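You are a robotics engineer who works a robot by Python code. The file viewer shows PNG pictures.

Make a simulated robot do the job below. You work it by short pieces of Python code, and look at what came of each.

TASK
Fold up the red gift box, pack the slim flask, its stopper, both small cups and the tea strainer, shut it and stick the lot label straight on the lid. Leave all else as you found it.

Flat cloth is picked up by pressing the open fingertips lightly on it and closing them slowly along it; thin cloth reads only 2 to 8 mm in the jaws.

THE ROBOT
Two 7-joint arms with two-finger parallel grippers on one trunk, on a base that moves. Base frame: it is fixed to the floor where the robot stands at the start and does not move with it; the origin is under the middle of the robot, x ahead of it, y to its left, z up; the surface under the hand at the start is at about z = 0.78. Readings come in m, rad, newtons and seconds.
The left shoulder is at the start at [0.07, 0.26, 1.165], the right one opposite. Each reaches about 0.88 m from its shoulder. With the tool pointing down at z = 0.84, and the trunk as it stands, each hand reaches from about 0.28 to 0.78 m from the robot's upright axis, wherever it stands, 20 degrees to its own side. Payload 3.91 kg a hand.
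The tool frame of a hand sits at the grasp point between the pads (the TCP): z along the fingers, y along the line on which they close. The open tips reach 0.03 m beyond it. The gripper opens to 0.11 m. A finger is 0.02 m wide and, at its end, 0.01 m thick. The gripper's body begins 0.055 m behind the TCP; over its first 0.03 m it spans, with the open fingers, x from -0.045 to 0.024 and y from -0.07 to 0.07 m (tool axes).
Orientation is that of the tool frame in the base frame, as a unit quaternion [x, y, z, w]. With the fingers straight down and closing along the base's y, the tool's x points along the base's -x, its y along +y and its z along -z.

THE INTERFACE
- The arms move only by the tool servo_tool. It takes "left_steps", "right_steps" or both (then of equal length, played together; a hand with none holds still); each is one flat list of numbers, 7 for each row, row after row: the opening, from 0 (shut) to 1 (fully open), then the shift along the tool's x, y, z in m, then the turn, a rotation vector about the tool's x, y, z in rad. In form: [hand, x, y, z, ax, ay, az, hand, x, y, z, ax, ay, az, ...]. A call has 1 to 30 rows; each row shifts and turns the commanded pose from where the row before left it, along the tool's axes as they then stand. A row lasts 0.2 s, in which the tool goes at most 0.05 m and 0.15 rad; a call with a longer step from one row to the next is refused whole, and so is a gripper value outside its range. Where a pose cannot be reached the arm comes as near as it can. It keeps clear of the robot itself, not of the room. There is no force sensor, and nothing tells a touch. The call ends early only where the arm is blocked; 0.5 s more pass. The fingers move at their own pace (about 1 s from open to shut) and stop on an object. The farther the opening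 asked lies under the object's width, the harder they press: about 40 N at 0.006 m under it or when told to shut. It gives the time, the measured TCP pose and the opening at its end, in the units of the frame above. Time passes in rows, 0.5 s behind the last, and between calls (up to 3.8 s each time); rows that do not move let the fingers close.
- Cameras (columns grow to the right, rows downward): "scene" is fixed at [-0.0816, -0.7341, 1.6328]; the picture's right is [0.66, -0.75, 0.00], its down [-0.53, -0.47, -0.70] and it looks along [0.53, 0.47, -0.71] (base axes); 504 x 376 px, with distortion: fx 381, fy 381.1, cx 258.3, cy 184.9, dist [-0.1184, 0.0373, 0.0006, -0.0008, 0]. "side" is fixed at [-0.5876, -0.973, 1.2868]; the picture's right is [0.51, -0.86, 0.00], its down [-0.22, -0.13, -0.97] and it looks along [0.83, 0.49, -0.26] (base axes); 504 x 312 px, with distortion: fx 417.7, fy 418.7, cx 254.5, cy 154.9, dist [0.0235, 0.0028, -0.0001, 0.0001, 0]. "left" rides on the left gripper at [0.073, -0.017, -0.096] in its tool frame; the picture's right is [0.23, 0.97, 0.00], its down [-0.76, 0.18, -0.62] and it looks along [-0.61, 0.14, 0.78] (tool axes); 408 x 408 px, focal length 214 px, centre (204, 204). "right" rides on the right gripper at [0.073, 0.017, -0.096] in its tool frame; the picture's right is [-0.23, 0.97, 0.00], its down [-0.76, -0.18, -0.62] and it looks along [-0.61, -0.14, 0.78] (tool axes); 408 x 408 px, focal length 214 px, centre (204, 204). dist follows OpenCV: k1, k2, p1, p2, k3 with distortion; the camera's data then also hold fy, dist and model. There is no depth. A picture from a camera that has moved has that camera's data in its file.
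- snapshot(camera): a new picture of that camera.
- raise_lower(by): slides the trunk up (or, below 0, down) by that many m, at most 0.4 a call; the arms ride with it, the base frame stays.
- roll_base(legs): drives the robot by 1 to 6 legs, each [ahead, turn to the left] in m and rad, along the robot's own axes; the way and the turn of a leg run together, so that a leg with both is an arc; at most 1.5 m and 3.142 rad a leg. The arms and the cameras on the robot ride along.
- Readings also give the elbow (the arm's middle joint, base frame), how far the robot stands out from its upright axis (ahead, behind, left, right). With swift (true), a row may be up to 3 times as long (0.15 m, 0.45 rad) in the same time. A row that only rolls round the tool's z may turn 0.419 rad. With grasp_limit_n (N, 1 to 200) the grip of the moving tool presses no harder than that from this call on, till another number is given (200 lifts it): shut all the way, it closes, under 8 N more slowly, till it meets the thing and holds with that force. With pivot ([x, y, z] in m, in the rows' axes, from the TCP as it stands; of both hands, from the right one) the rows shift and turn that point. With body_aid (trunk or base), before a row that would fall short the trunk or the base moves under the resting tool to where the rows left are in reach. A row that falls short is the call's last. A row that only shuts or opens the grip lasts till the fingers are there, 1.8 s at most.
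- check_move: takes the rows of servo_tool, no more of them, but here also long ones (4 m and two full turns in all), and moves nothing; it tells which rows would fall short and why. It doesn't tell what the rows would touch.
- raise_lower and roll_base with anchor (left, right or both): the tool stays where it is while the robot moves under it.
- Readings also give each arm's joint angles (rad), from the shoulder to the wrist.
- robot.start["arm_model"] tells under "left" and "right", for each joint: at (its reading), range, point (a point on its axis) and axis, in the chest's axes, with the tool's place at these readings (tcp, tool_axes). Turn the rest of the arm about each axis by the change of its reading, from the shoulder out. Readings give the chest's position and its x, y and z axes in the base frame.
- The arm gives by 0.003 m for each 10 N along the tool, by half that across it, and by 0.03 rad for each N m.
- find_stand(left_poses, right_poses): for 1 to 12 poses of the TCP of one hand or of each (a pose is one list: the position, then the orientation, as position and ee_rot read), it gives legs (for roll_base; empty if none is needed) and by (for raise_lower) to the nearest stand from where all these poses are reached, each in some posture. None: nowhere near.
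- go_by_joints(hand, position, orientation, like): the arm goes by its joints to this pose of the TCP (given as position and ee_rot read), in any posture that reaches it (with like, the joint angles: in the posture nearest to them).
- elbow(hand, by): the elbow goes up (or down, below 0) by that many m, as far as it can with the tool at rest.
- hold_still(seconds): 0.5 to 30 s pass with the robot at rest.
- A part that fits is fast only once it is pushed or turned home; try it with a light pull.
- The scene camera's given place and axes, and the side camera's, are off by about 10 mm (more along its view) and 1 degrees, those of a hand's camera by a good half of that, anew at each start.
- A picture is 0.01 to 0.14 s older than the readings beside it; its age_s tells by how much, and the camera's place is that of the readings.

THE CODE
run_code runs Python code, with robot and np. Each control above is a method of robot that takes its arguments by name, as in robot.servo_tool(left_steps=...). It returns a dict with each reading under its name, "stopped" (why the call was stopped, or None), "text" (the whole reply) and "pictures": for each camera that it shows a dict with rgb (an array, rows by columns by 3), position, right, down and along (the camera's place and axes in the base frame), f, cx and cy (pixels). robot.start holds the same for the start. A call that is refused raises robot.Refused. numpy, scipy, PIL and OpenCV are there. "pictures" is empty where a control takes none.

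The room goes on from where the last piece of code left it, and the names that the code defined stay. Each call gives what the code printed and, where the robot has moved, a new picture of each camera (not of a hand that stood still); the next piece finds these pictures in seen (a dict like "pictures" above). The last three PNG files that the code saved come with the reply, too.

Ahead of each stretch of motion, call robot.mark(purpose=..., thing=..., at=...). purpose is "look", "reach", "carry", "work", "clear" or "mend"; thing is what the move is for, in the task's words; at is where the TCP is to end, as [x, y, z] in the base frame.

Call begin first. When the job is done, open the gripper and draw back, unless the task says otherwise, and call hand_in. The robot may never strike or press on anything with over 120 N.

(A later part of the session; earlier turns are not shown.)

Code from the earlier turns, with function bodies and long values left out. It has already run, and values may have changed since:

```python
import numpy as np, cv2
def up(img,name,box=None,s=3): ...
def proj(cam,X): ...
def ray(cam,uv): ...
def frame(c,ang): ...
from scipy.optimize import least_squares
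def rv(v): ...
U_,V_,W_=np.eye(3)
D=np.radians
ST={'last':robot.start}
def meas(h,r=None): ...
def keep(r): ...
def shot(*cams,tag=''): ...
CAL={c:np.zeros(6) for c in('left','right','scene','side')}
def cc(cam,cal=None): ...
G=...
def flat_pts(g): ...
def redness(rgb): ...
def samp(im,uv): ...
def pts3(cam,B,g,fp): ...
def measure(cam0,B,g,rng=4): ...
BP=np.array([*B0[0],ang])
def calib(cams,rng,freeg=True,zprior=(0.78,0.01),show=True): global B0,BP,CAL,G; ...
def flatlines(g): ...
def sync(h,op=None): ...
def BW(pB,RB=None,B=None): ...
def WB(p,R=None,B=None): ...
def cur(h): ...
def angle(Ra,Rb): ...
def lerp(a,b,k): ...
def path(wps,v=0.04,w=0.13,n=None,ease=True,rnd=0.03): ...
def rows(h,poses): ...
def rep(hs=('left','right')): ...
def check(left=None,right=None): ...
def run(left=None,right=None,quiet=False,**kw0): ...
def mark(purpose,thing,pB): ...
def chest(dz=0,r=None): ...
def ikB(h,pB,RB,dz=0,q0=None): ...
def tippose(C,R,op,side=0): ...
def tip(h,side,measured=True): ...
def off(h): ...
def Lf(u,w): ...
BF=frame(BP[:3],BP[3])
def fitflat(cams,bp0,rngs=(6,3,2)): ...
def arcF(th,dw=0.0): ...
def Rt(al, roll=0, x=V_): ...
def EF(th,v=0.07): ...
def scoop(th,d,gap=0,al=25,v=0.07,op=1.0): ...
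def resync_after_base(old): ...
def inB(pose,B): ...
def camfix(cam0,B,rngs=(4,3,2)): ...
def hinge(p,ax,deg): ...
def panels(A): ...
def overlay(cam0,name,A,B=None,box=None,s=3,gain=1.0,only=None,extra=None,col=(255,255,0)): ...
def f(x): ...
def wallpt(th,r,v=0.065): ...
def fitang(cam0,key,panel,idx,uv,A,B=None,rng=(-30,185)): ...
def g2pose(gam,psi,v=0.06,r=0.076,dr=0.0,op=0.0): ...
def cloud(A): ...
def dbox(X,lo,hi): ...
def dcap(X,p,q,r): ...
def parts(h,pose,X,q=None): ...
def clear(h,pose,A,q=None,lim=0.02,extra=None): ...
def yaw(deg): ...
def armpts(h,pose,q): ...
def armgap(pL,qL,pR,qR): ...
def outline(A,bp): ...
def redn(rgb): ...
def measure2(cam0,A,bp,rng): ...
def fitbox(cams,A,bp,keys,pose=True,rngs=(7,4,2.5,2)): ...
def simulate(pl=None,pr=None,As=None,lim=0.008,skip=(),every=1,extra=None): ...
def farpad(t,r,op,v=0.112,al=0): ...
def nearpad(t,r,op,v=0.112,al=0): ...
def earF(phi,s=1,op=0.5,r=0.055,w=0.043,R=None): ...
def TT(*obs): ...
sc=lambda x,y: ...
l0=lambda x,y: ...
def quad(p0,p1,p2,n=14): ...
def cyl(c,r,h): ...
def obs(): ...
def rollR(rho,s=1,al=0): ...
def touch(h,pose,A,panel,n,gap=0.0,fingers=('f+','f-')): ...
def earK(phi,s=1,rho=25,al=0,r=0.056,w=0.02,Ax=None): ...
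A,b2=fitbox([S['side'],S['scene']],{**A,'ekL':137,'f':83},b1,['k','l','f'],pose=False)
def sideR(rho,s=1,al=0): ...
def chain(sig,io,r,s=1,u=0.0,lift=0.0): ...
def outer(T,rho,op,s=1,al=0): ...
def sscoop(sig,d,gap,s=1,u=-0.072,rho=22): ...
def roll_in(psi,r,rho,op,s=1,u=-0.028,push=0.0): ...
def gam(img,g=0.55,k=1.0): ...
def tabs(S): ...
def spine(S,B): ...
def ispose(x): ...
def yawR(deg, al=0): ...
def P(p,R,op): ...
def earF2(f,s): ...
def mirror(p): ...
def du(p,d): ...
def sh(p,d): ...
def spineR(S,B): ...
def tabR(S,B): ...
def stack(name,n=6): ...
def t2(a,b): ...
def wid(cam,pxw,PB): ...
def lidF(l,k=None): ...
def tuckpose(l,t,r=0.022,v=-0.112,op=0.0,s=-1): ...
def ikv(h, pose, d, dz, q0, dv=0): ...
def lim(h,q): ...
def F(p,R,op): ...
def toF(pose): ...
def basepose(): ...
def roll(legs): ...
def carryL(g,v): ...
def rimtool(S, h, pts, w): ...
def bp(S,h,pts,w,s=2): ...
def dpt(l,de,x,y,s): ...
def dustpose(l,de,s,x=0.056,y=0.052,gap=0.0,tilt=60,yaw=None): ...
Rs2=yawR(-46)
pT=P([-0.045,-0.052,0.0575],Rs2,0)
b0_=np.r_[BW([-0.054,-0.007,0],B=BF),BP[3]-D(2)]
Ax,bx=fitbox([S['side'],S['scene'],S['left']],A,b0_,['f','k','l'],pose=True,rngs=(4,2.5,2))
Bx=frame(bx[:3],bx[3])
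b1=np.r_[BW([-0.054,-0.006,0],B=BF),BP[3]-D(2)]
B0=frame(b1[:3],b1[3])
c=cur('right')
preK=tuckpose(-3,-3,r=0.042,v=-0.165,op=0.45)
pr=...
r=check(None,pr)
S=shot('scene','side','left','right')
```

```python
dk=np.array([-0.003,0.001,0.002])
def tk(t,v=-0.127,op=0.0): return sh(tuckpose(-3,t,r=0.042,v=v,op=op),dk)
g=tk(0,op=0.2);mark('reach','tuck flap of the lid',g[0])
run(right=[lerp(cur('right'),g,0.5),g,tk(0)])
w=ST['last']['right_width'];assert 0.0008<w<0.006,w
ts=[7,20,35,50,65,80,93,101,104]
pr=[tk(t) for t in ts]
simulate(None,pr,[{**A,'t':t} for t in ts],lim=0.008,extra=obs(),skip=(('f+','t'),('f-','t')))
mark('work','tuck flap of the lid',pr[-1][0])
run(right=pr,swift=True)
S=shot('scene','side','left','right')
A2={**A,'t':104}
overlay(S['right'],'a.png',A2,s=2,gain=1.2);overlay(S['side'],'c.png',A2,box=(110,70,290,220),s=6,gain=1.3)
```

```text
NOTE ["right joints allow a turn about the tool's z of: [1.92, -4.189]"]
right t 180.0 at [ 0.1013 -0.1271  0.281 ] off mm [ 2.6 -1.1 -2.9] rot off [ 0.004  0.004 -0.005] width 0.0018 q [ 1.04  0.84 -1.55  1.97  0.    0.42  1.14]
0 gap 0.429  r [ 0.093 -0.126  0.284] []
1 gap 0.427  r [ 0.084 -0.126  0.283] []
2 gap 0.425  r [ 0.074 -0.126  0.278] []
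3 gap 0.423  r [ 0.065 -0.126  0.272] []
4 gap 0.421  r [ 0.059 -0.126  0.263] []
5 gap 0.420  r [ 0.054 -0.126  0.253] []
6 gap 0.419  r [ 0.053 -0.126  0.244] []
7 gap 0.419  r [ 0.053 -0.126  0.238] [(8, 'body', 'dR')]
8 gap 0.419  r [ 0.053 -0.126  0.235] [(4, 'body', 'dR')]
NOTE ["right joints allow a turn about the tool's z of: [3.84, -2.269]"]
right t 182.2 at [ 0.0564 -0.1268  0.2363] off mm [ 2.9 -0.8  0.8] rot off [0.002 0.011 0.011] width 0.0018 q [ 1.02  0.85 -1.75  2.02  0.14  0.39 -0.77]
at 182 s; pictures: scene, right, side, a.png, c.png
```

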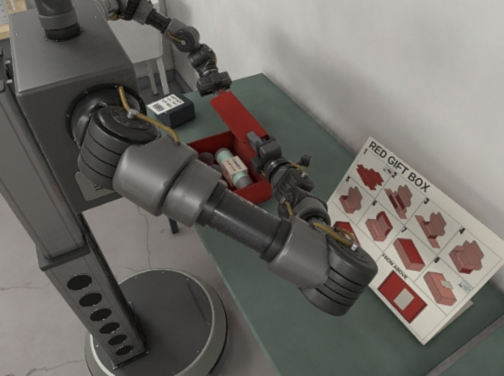

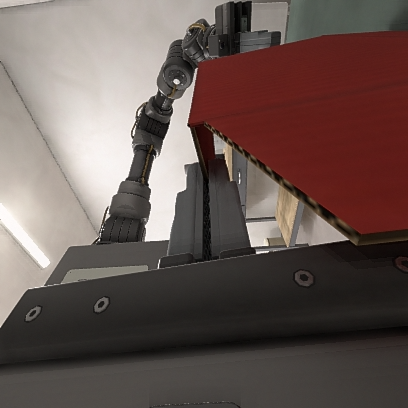

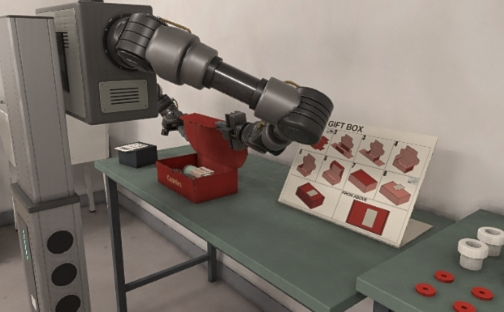

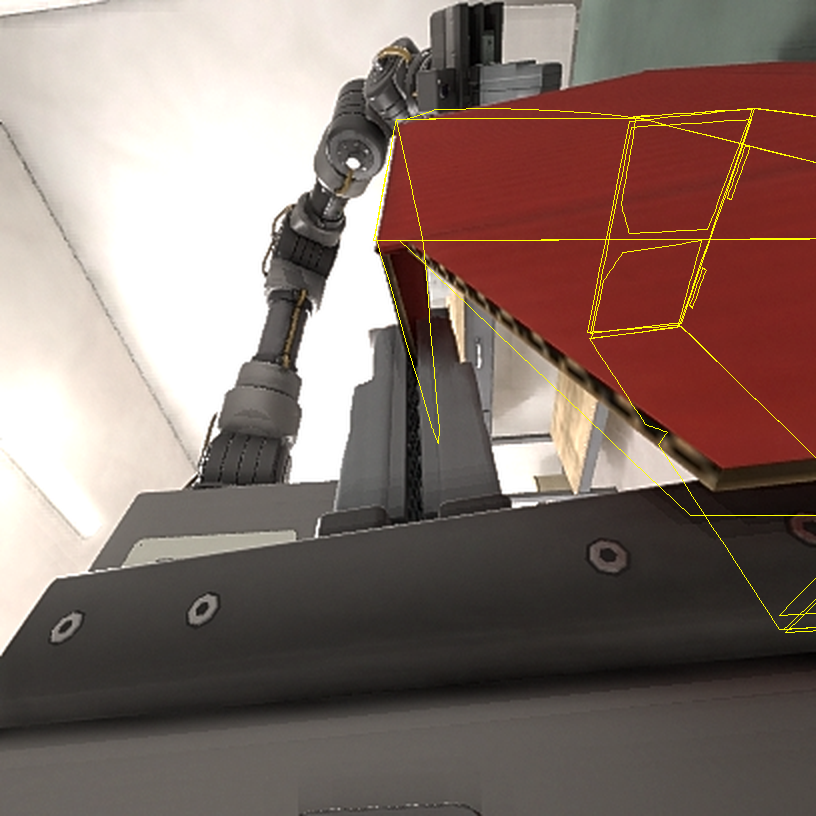

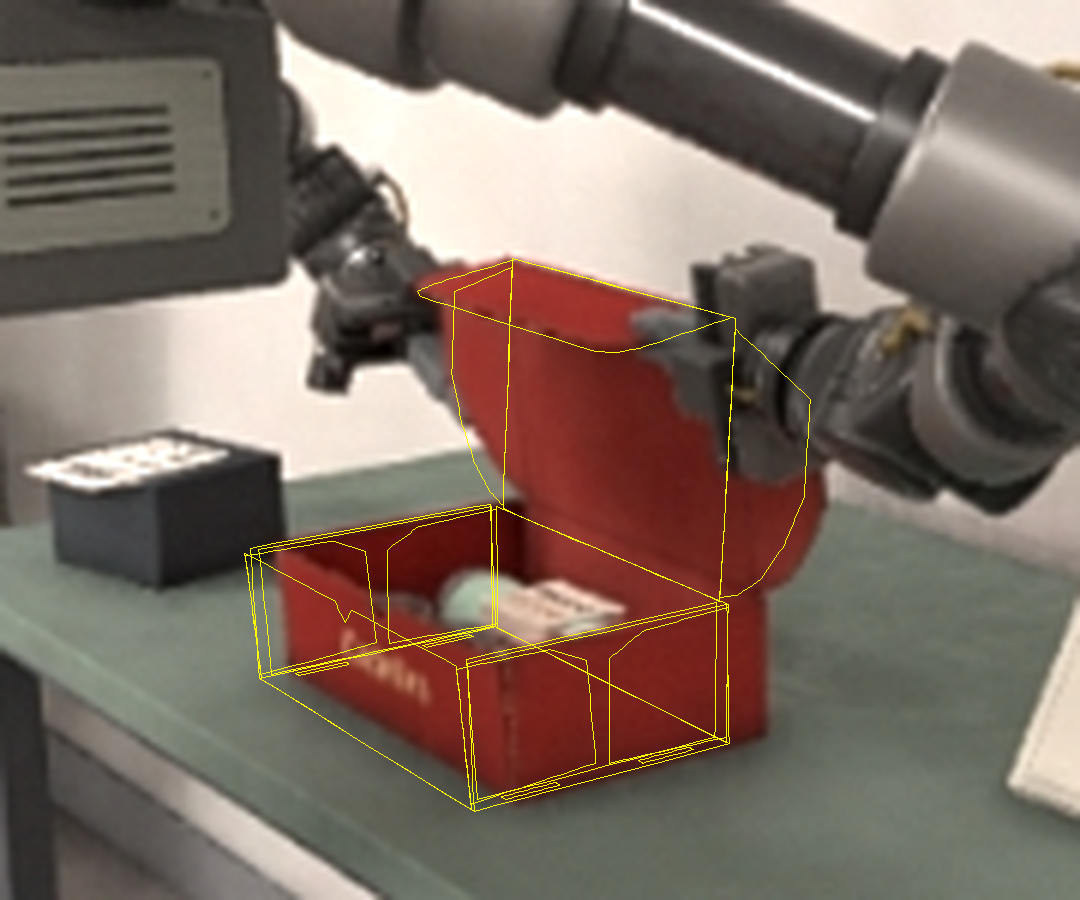

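```python
b0_=np.r_[BW([-0.031,-0.005,0],B=BF),BP[3]-D(0.5)]
A2={**A,'l':5,'t':92,'dL':18,'dR':0}
Ax,bx=fitbox([S['side'],S['scene'],S['right'],S['left']],A2,b0_,['f','k','l','t','dL','dR'],pose=True,rngs=(6,4,2.5,2));Bx=frame(bx[:3],bx[3])
overlay(S['right'],'a.png',Ax,B=Bx,s=2,gain=1.2);overlay(S['left'],'b.png',Ax,B=Bx,s=2,gain=1.5);overlay(S['side'],'c.png',Ax,B=Bx,box=(110,70,290,220),s=6,gain=1.3);rep()
```

```text
fit [('side', 237), ('scene', 187), ('right', 56), ('left', 133)] at [-0.0314 -0.0197] turn -0.75 {'f': '85.6+-0.7', 'k': '88.6+-0.5', 'l': '5.6+-0.7', 't': '89.5+-0.8', 'dL': '29.9+-1.8', 'dR': '0.7+-0.8'}
left t 182.2 at [0.106  0.2103 0.1402] off mm [ 2.4 -0.7 -2.3] rot off [0.002 0.    0.006] width 0.0001 q [ 1.29  1.06 -1.92  1.69 -0.33  0.64  0.76]
right t 182.2 at [ 0.0564 -0.1268  0.2363] off mm [ 2.9 -0.8  0.8] rot off [0.002 0.011 0.011] width 0.0018 q [ 1.02  0.85 -1.75  2.02  0.14  0.39 -0.77]
at 182 s; pictures: a.png, b.png, c.png
```

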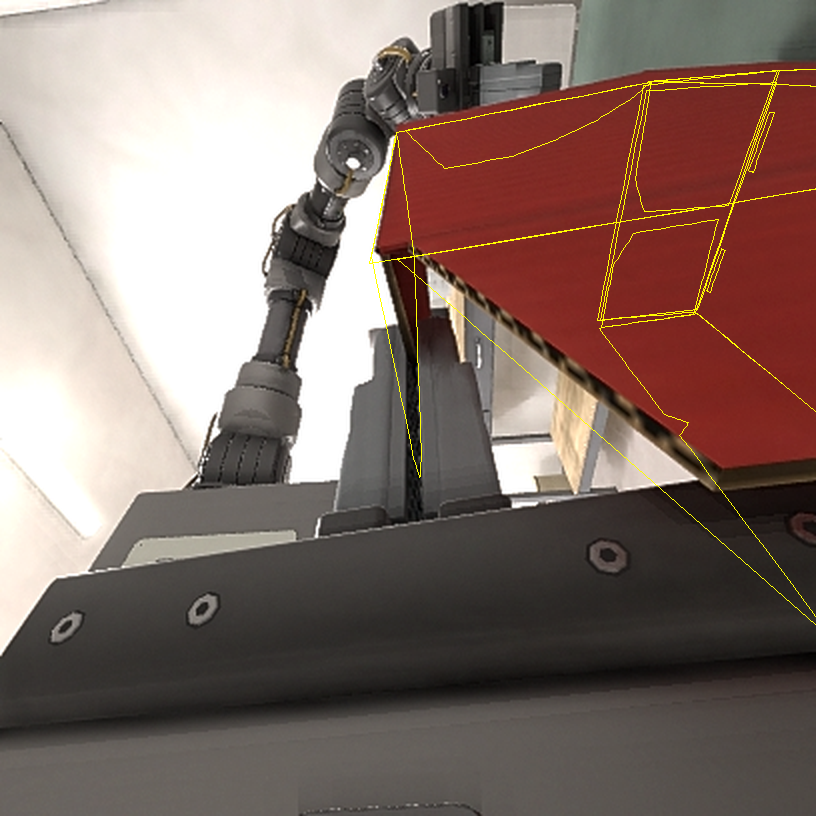

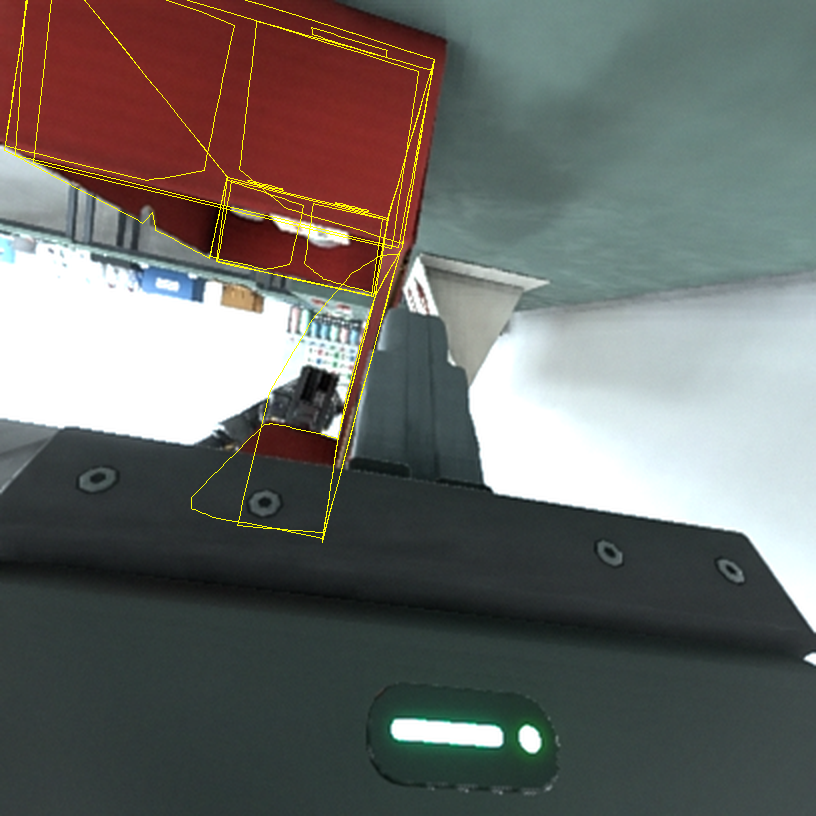

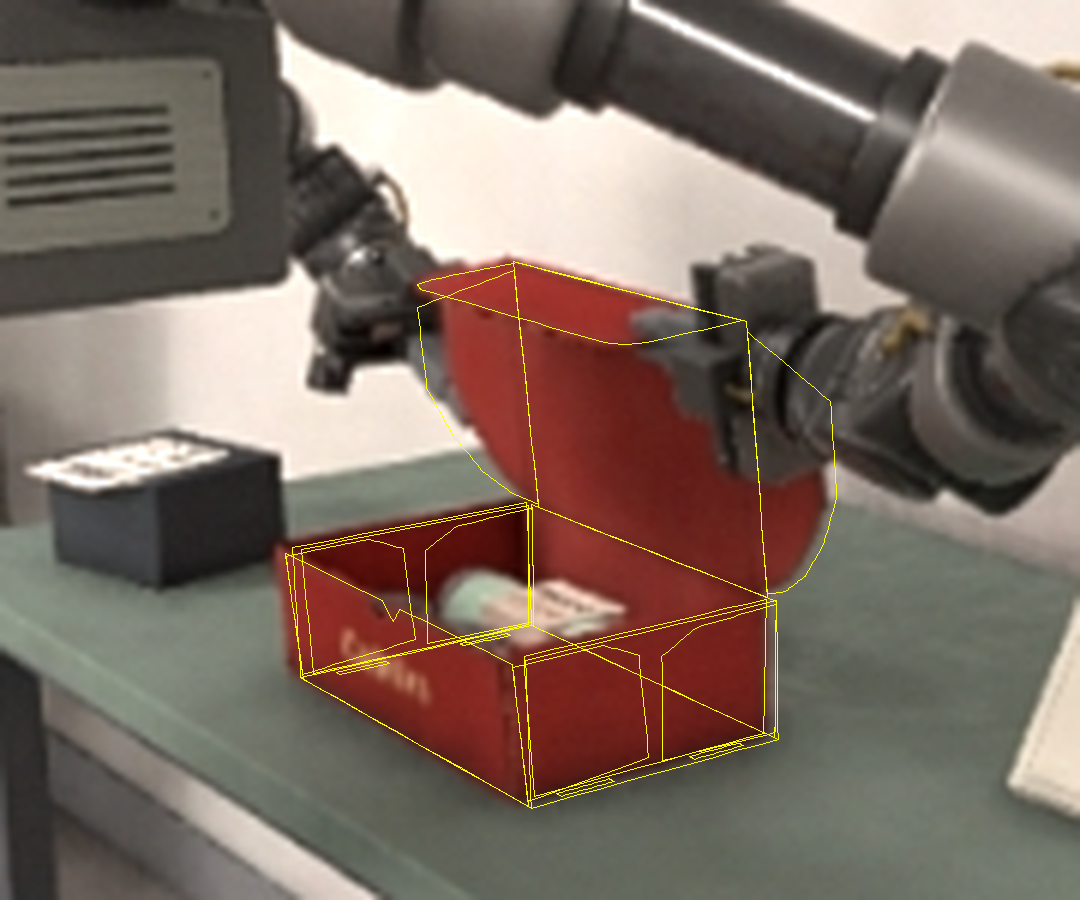

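```python
def fitpts(O,A0,b0,keys,pose=True,hand=0.002):
    cams=[]
    for o in O:
        if not any(o[0] is c for c in cams): cams.append(o[0])
    def un(x): return {**A0,**dict(zip(keys,x[3:3+len(keys)]*1000))},np.array([x[0],x[1],b0[2],x[2]]),x[3+len(keys):].reshape(-1,6)
    def res(x):
        A_,b_,J=un(x);B=frame(b_[:3],b_[3]);Pn=panels(A_);R=[]
        C=[cc(c,{c['name']:CAL[c['name']]+j}) for c,j in zip(cams,J)]
        for c,pn,ix,uv in O:
            cam=C[[c is k for k in cams].index(True)];X=Pn[pn][0]@B[1].T+B[0]
            if isinstance(ix,int): R.append(proj(cam,X[ix])[0]-uv)
            else:
                d=ray(cam,uv);n=np.cross(X[ix[0]]-cam['position'],X[ix[1]]-cam['position']);R.append([cam['f']*d@n/np.linalg.norm(n)])
        return R,J,A_,b_
    def f(x):
        R,J,A_,b_=res(x);R=[np.array(r)/0.8 for r in R]
        for c,j in zip(cams,J): R.append(j/(np.array([hand]*3+[4e-3]*3) if c['name'] in('left','right') else np.array([1e-3]*3+[5e-4]*3)))
        R.append((b_-b0)[[0,1,3]]/(np.array([0.02,0.02,0.1]) if pose else 1e-6));R.append([(A_[k]-A0.get(k,0))/15 for k in keys]);return np.concatenate(R)
    s=least_squares(f,np.r_[b0[0],b0[1],b0[3],[A0.get(k,0)/1000 for k in keys],np.zeros(6*len(cams))],loss='soft_l1',x_scale=1e-3)
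    R,J,A_,b_=res(s.x)
    print('fit at',np.round(WB(b_[:3],B=BF)[:2],4),'turn %.2f'%np.degrees(b_[3]-BP[3]),{k:round(float(A_[k]),1) for k in keys},'res',[np.round(r,1).tolist() for r in R])
    for c,j in zip(cams,J):
        if c['name'] in('left','right'):
            Rm=np.stack([c['right'],c['down'],c['along']],1);print('  ',c['name'],'hand is off its reading by mm',np.round(B0[1].T@Rm@j[:3]*1000,1))
    return A_,b_
def sp_(x,y,off=(110,70),s=6): return np.array([(x+.5)/s+off[0],(y+.5)/s+off[1]])
def hp(x,y,s=2): return np.array([(x+.5)/s,(y+.5)/s])
sd,lf,rt=S['side'],S['left'],S['right']
O=[(sd,'f',5,sp_(275,546)),(sd,'base',1,sp_(288,665)),(sd,'base',0,sp_(515,797)),(sd,'base',3,sp_(768,735)),(sd,'k',1,sp_(767,597)),
   (lf,'base',2,hp(446,40)),(lf,'base',(1,2),hp(320,2)),(lf,'sL',(1,2),hp(130,178)),(lf,'sL',(1,2),hp(220,200)),(lf,'f',3,hp(148,207)),
   (rt,'l',1,hp(377,247)),(rt,'dR',5,hp(718,480)),(rt,'l',2,hp(397,122)),(rt,'l',3,hp(647,70)),(rt,'t',(0,1),hp(410,350))]
A2={**A,'l':5,'t':92,'dL':0,'dR':0}
Ax,bx=fitpts(O,A2,b0_,['f','k','l','t','dR']);Bx=frame(bx[:3],bx[3])
overlay(S['right'],'a.png',Ax,B=Bx,s=2,gain=1.2);overlay(S['left'],'b.png',Ax,B=Bx,s=2,gain=1.5);overlay(S['side'],'c.png',Ax,B=Bx,box=(110,70,290,220),s=6,gain=1.3)
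```

```text
fit at [-0.0311 -0.0068] turn -1.58 {'f': 87.3, 'k': 86.4, 'l': 8.5, 't': 94.3, 'dR': -0.1} res [[1.0, -0.1], [0.8, 0.9], [-0.2, 0.5], [-0.9, -0.3], [-0.3, -0.3], [-0.1, 1.1], [0.3], [0.7], [0.8], [-0.4, 0.5], [-0.0, -0.2], [-0.0, -0.0], [-0.2, 0.7], [0.6, 0.0], [-0.0]]
   left hand is off its reading by mm [-0.4 -0.7 -0.6]
   right hand is off its reading by mm [0.4 0.7 0.7]
at 182 s; pictures: a.png, b.png, c.png
```

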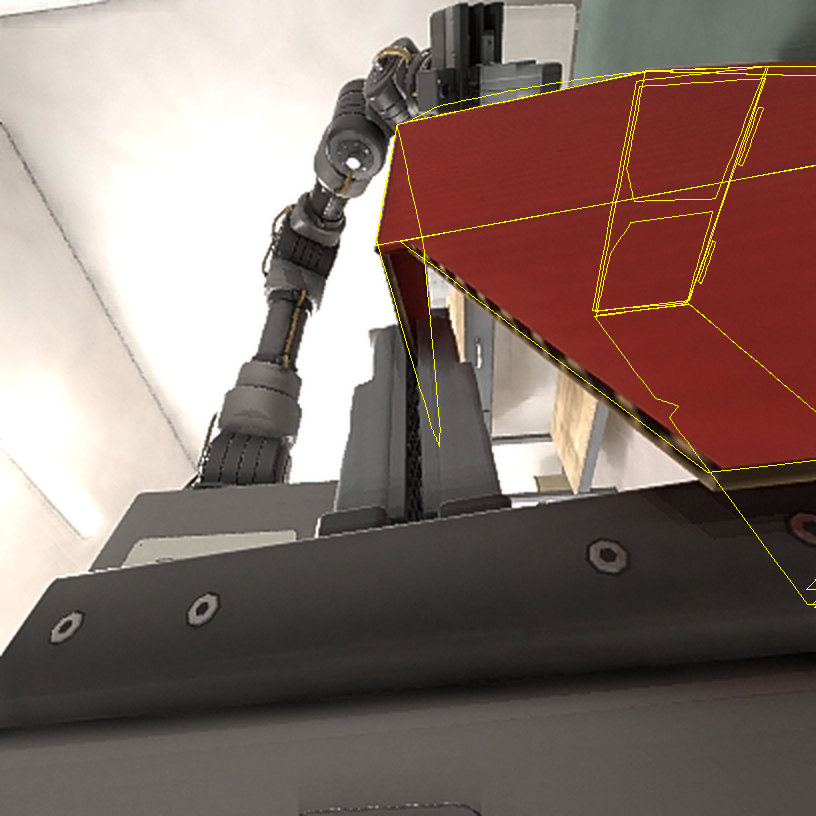

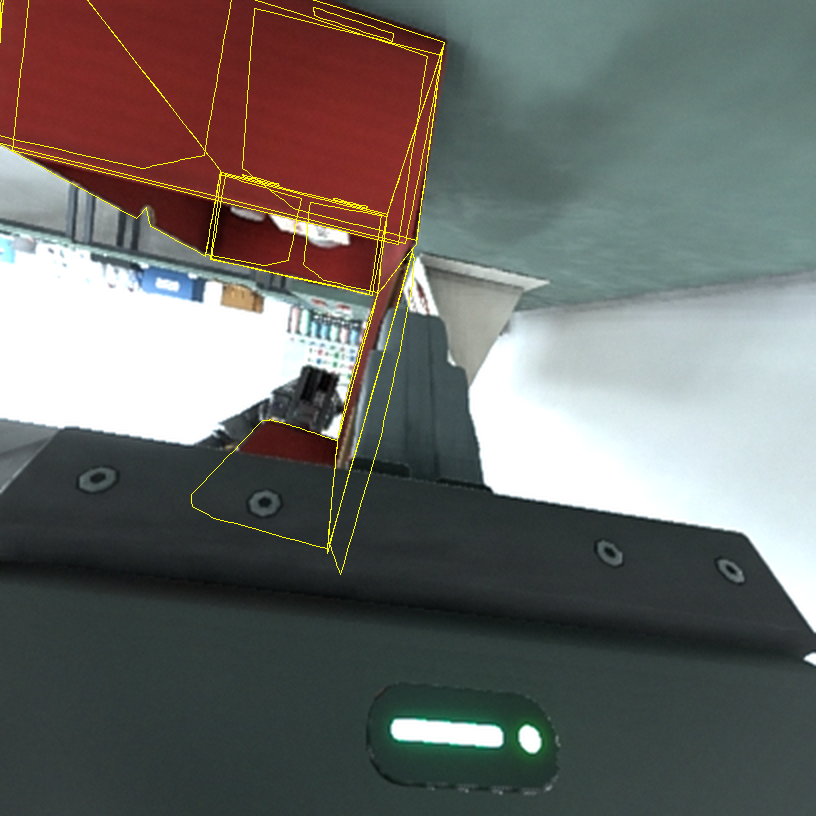

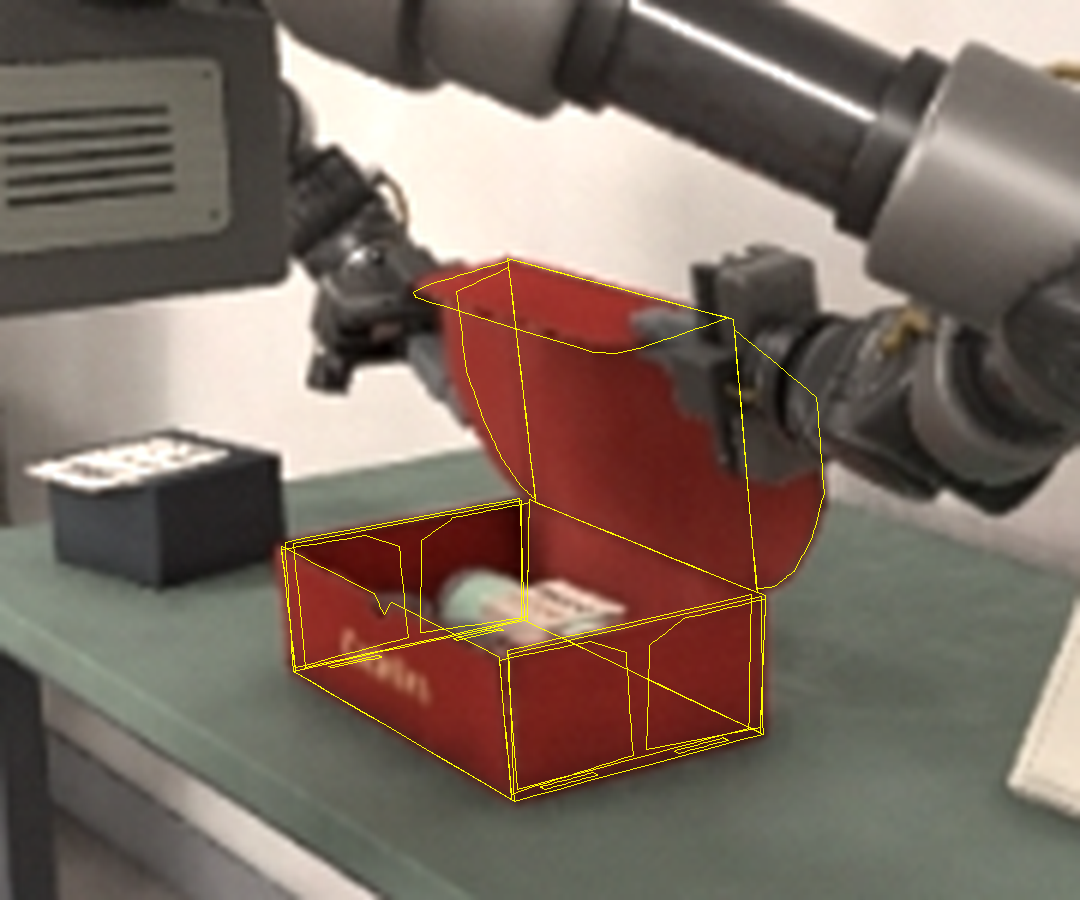

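```python
b1=bx.copy();B0=frame(b1[:3],b1[3]);A.update(f=87,k=86.4,l=8.5,t=94,dL=10)
rep();print('lid',lidF(8.5)[0]);print(dustpose(8.5,12,1,x=0.06,y=0.055)[0])
des=[20,36,54,72,90,106,118,126,130]
oL=np.array([-0.002,0.001,0.002])     # command minus reading
dL=[sh(dustpose(8.5,d,1,x=0.06,y=0.055,yaw=0.35*d,gap=-0.0015),oL) for d in des]
simulate(dL,None,[{**A,'dL':d} for d in des],lim=0.012,extra=obs())
check(dL);
```

```text
left t 182.2 at [0.0847 0.2096 0.1402] off mm [ 2.4 -0.7 -2.3] rot off [0.002 0.    0.006] width 0.0001 q [ 1.29  1.06 -1.92  1.69 -0.33  0.64  0.76]
right t 182.2 at [ 0.0326 -0.1271  0.2363] off mm [ 2.9 -0.9  0.8] rot off [0.002 0.011 0.011] width 0.0018 q [ 1.02  0.85 -1.75  2.02  0.14  0.39 -0.77]
lid [0.08633414 0.         0.08144317]
[0.07869824 0.20602843 0.14712001]
0 gap 0.409  l [0.066 0.205 0.148] [(0, 'f-', 'dL'), (8, 'f+', 'dL')]
1 gap 0.399  l [0.05  0.198 0.147] [(1, 'f-', 'dL'), (8, 'f+', 'dL')]
2 gap 0.383  l [0.034 0.186 0.146] [(2, 'f-', 'dL'), (8, 'f+', 'dL')]
3 gap 0.363  l [0.023 0.171 0.145] [(2, 'f-', 'dL'), (7, 'f+', 'dL')]
4 gap 0.340  l [0.017 0.153 0.145] [(3, 'f-', 'dL'), (6, 'f+', 'dL')]
5 gap 0.318  l [0.016 0.137 0.145] [(3, 'f-', 'dL'), (5, 'f+', 'dL')]
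6 gap 0.301  l [0.018 0.125 0.146] [(3, 'f-', 'dL'), (5, 'f+', 'dL')]
7 gap 0.290  l [0.02  0.118 0.146] [(3, 'f-', 'dL'), (4, 'f+', 'dL')]
8 gap 0.285  l [0.022 0.115 0.146] [(3, 'f-', 'dL'), (4, 'f+', 'dL')]
CHECK: every row is in reach
at 182 s; pictures: scene, side
```

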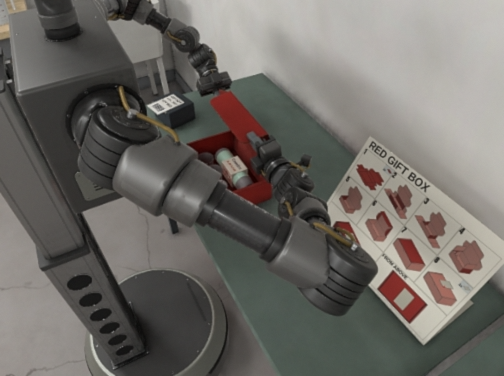

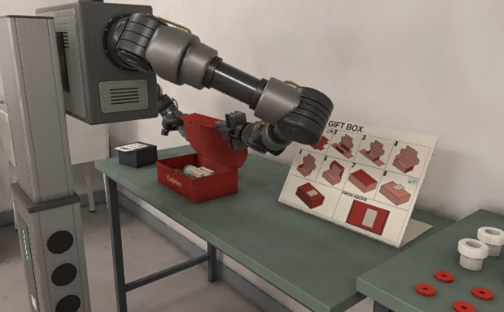

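```python
c=cur('right');pr=[sh(c,[0,0,-0.003])]
mark('work','left dust flap of the lid',dL[-1][0])
run(left=dL,right=pr)
S=shot('scene','side','left','right')
A2={**A,'dL':130}
overlay(S['right'],'a.png',A2,s=2,gain=1.2);overlay(S['left'],'b.png',A2,s=2,gain=1.6);overlay(S['side'],'c.png',A2,box=(110,70,290,220),s=6,gain=1.3)
```

```text
NOTE ["left joints allow a turn about the tool's z of: [3.84, -2.094]", "right joints allow a turn about the tool's z of: [3.84, -2.269]"]
left t 184.4 at [0.0205 0.1148 0.1441] off mm [-1.6 -0.  -2.2] rot off [-0.002  0.006  0.001] width 0.0001 q [ 0.87  1.06 -1.87  2.32  0.35 -0.56  0.86]
right t 184.4 at [ 0.0302 -0.1265  0.234 ] off mm [ 0.6 -0.3  1.5] rot off [-0.001 -0.003  0.012] width 0.0019 q [ 1.03  0.84 -1.77  2.01  0.15  0.4  -0.78]
at 184 s; pictures: scene, left, side, a.png, b.png, c.png
```

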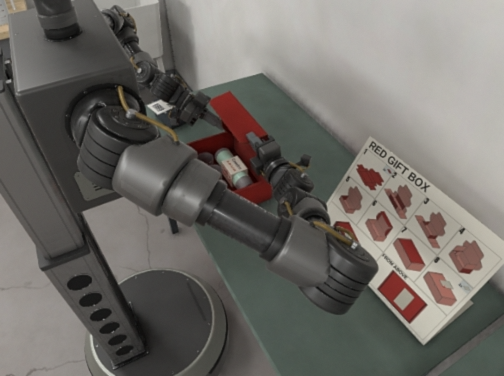

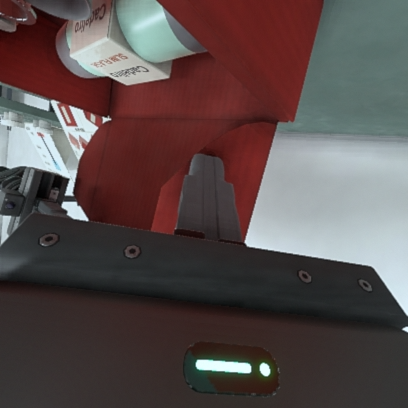

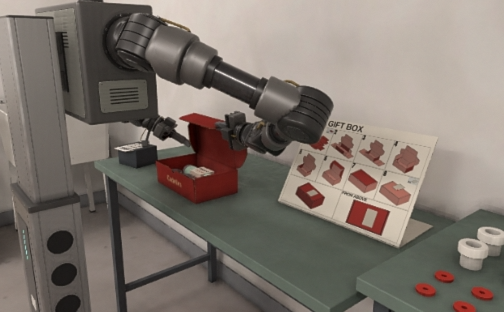

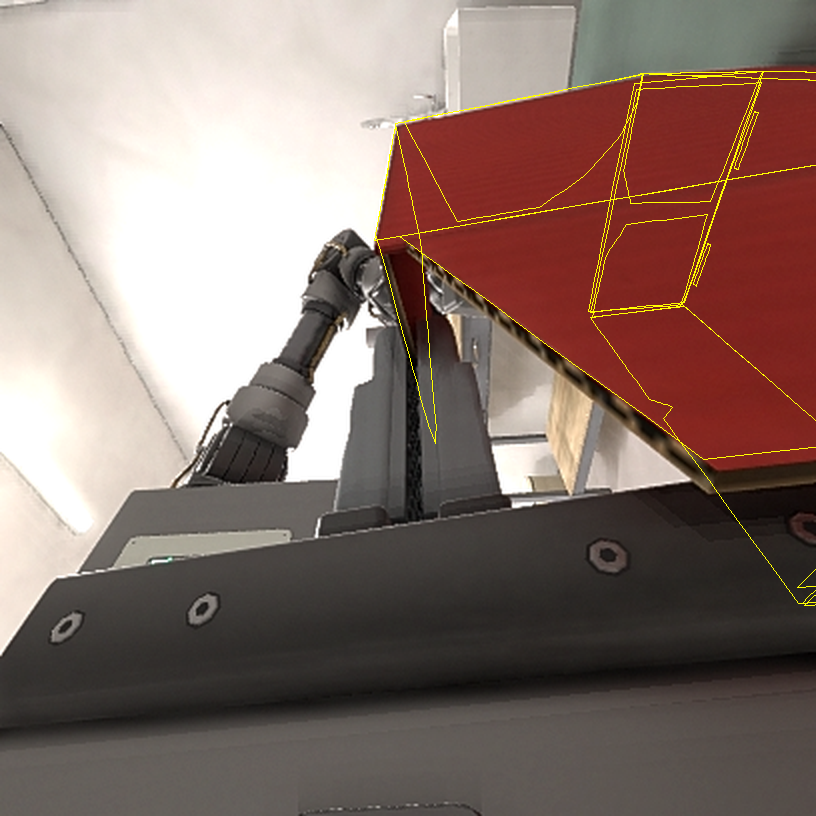

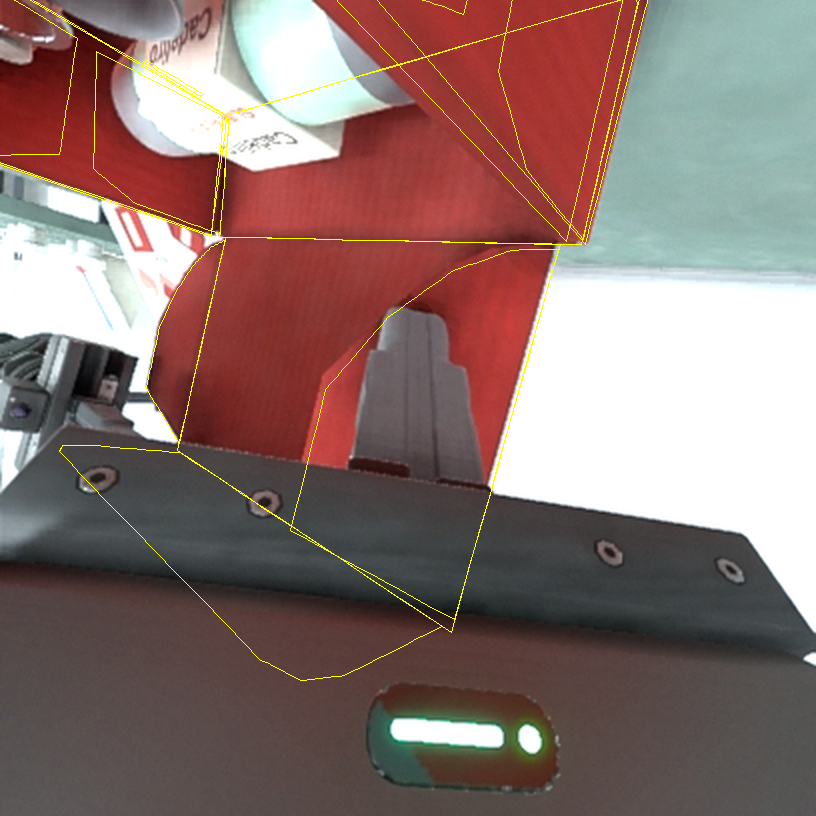

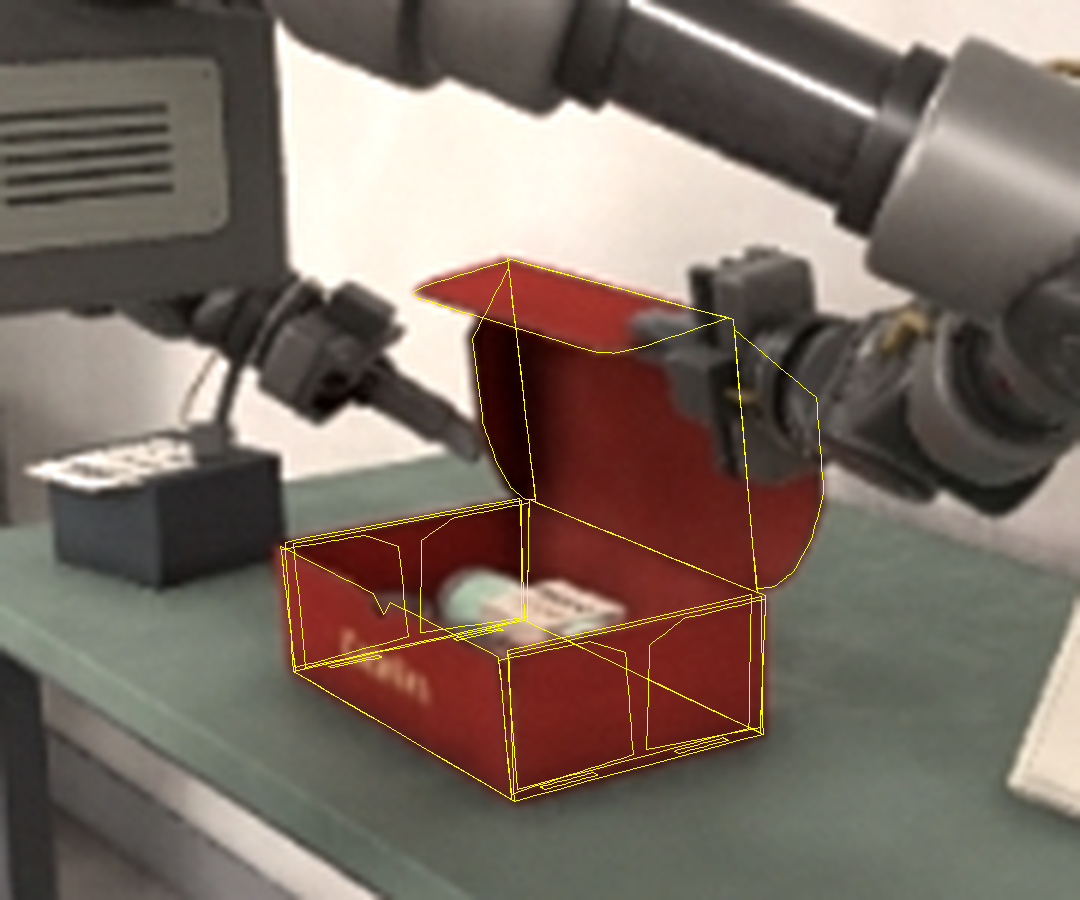

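```python
up(gam(S['left']['rgb'],0.6),'a.png',box=(130,100,310,260),s=6)
sd,lf,rt=S['side'],S['left'],S['right']
O=[(lf,'dL',4,hp(322,372)),(lf,'dL',(4,5),hp(303,460)),(lf,'l',(2,3),hp(523,365)),(lf,'l',3,hp(555,245)),(lf,'l',0,hp(225,238)),(lf,'l',(0,1),hp(185,420)),(lf,'dR',4,hp(147,385)),(lf,'sL',2,hp(588,243))]
Ax,bx=fitpts(O,A2,b1,['l','dL'],pose=False)
pm=WB(*meas('left'));
for d in(120,124,128,132):
    X=cloud({**A,'l':Ax['l'],'dL':d})['dL'];dd=parts('left',(pm[0],pm[1],0),X);print(d,round(min(dd['f+'].min(),dd['f-'].min())*1000,1))
```

```text
fit at [-0.0311 -0.0068] turn -1.58 {'l': 10.8, 'dL': 139.6} res [[0.4, 4.6], [-0.8], [-0.1], [1.9, -0.7], [-0.0, 0.1], [-3.1], [4.2, -29.1], [-2.0, 0.3]]
   left hand is off its reading by mm [-0.5  0.1  0.4]
120 -2.3
124 -1.3
128 1.3
132 4.5
at 184 s; pictures: a.png
```

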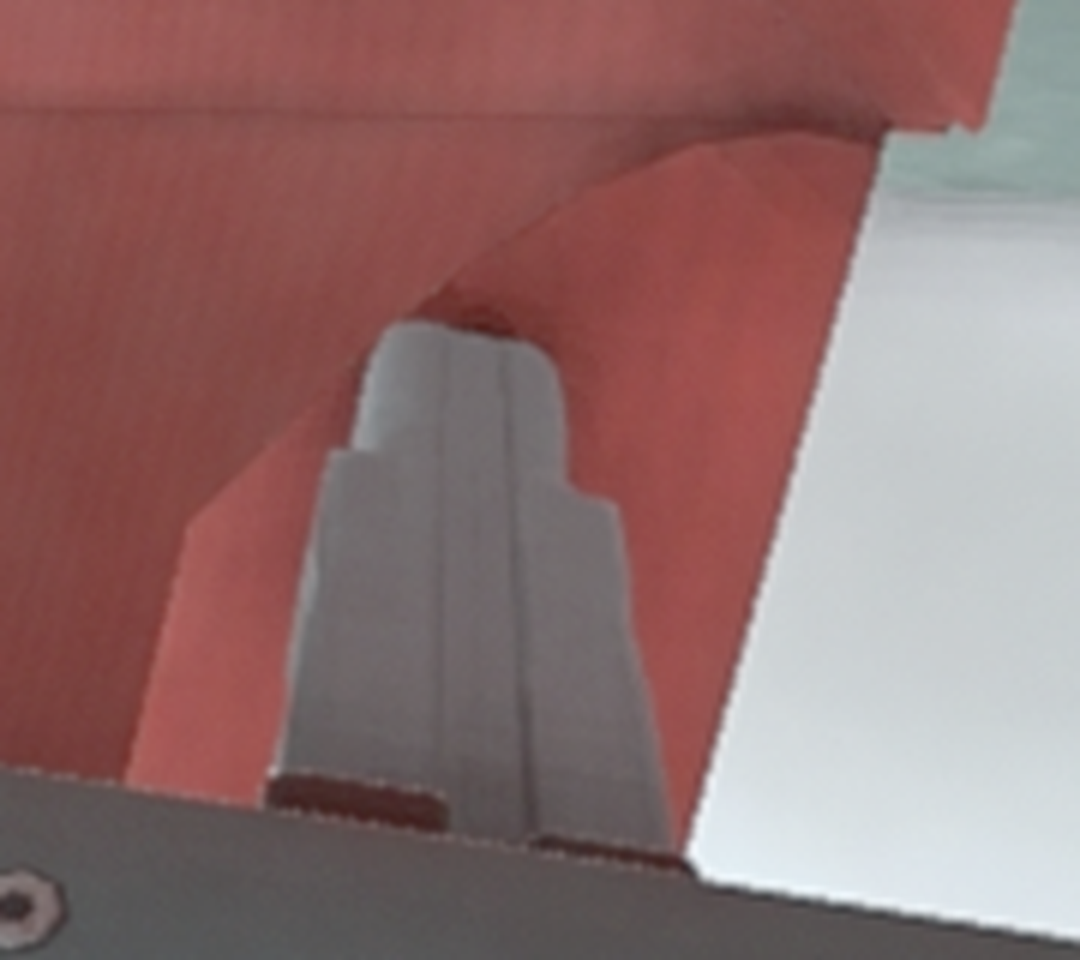

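```python
A.update(l=9.5)
def about(pose,C,deg):   # turn a pose about the line through C along v; positive folds forward
    Q=rv(-D(deg)*V_);return (C+Q@(pose[0]-C),Q@pose[1],pose[2])
cr_=cur('right');Cc=cr_[0]+0.042*cr_[1][:,0]
H,e,n=lidF(9.5);print('crease from hand',Cc,'model',H+G['L']*e)
cl_=cur('left');_,m=dpt(9.5,130,0.06,0.055,1)
o2=np.array([0.001,0,0.002])
back=[sh(cl_,-0.004*m),sh(dustpose(9.5,122,1,x=0.062,y=0.052,yaw=42),o2),sh(dustpose(9.5,102,1,x=0.066,y=0.052,yaw=34,tilt=63),o2),sh(dustpose(9.5,82,1,x=0.075,y=0.052,yaw=26,tilt=66,gap=0.003),o2)]
TL=57
preL=tuckpose(9.5,TL,r=0.042,v=0.168,op=0.45,s=1)
goL=path([back[-1],P([0.02,0.19,0.20],lerp(back[-1],preL,0.45)[1],0.3),P([0.03,0.19,0.245],lerp(back[-1],preL,0.8)[1],0.45),preL],v=0.04,w=0.17)
pl=back+goL
pr=[cr_]*4+[about(cr_,Cc,-d) for d in(4,13,23,32,37)]
As=[{**A,'dL':d} for d in(132,122,102,84)]+[{**A,'dL':84,'t':94-d} for d in(4,13,23,32,37)]
simulate(pl,pr,As,lim=0.010,extra=obs(),skip=(('f+','t'),('f-','t')));check(pl,pr);
gl_=tuckpose(9.5,TL,r=0.042,v=0.127,s=1);print(clear('left',gl_,As[-1],lim=0.012));print(clear('left',(gl_[0],gl_[1],0.3),As[-1],lim=0.012))
```

```text
crease from hand [ 0.07114276 -0.12656129  0.23906098] model [0.06997851 0.         0.23971332]
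0 gap 0.281  l [0.025 0.112 0.147] [(1, 'f-', 'dL'), (2, 'f+', 'dL')] r [ 0.03  -0.126  0.232] []
1 gap 0.298  l [0.023 0.124 0.147] [(2, 'f-', 'dL'), (3, 'f+', 'dL')] r [ 0.03  -0.126  0.232] []
2 gap 0.328  l [0.02  0.143 0.149] [(2, 'f-', 'dL'), (5, 'f+', 'dL')] r [ 0.03  -0.126  0.232] []
3 gap 0.360  l [0.024 0.165 0.156] [(7, 'f-', 'dL')] r [ 0.03  -0.126  0.232] []
4 gap 0.366  l [0.023 0.168 0.162] [(8, 'f-', 'dL')] r [ 0.029 -0.126  0.235] []
5 gap 0.377  l [0.022 0.175 0.175] [] r [ 0.029 -0.126  0.242] []
6 gap 0.389  l [0.021 0.182 0.187] [] r [ 0.03  -0.126  0.249] []
7 gap 0.399  l [0.021 0.188 0.199] [] r [ 0.032 -0.126  0.255] []
8 gap 0.404  l [0.023 0.19  0.214] [] r [ 0.034 -0.126  0.259] []
9 gap 0.406  l [0.027 0.19  0.231] []
10 gap 0.405  l [0.03  0.187 0.245] []
11 gap 0.395  l [0.032 0.175 0.255] []
12 gap 0.388  l [0.033 0.168 0.259] []
CHECK: every row is in reach
[(0, 'f+', 't'), (0, 'f-', 't')]
[(10, 'f-', 'dL')]
at 184 s; pictures: scene, side
```

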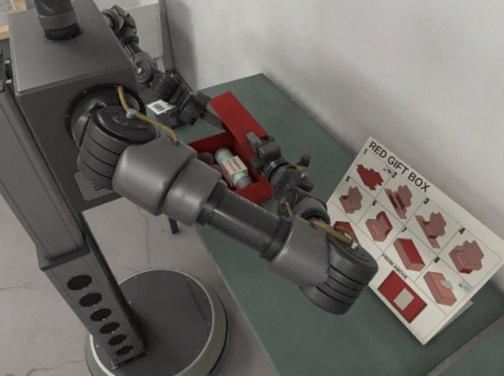

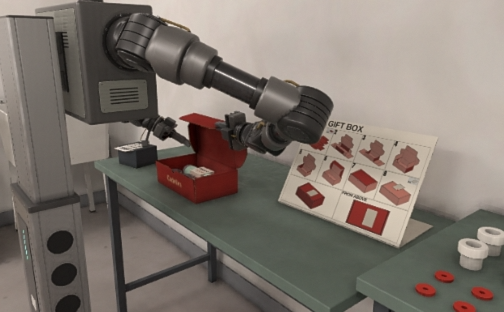

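```python
goL=[(p[0],p[1],min(p[2],0.32)) for p in goL];pl=back+goL
mark('work','left dust flap of the lid',back[0][0])
run(left=back[:1]+back[:1])
mark('reach','tuck flap of the lid',gl_[0])
run(left=pl[1:],right=pr[1:],swift=True)
S=shot('scene','side','left','right')
A2={**A,'dL':84,'t':59}
overlay(S['right'],'a.png',A2,s=2,gain=1.2);overlay(S['left'],'b.png',A2,s=2,gain=1.6);overlay(S['side'],'c.png',A2,box=(110,70,290,220),s=6,gain=1.3)
```

```text
NOTE ["left joints allow a turn about the tool's z of: [3.84, -2.094]"]
left t 184.9 at [0.024  0.1122 0.1452] off mm [-0.6  0.4 -1.4] rot off [-0.001  0.008  0.004] width 0.0001 q [ 0.88  1.05 -1.87  2.31  0.34 -0.57  0.87]
NOTE ["left joints allow a turn about the tool's z of: [2.967, -3.142]", "right joints allow a turn about the tool's z of: [3.142, -2.967]"]
left t 187.8 at [0.0335 0.1681 0.2571] off mm [ 0.9  0.1 -1.7] rot off [-0.001 -0.003  0.001] width 0.0348 q [ 1.17  1.18 -1.86  1.91  0.15  0.87 -0.08]
right t 187.8 at [ 0.0346 -0.1281  0.261 ] off mm [ 0.5 -1.8  2.2] rot off [ 0.007 -0.007 -0.002] width 0.0019 q [ 1.04  0.87 -1.69  2.06  0.1   0.35 -0.1 ]
at 188 s; pictures: scene, right, left, side, a.png, b.png, c.png
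```

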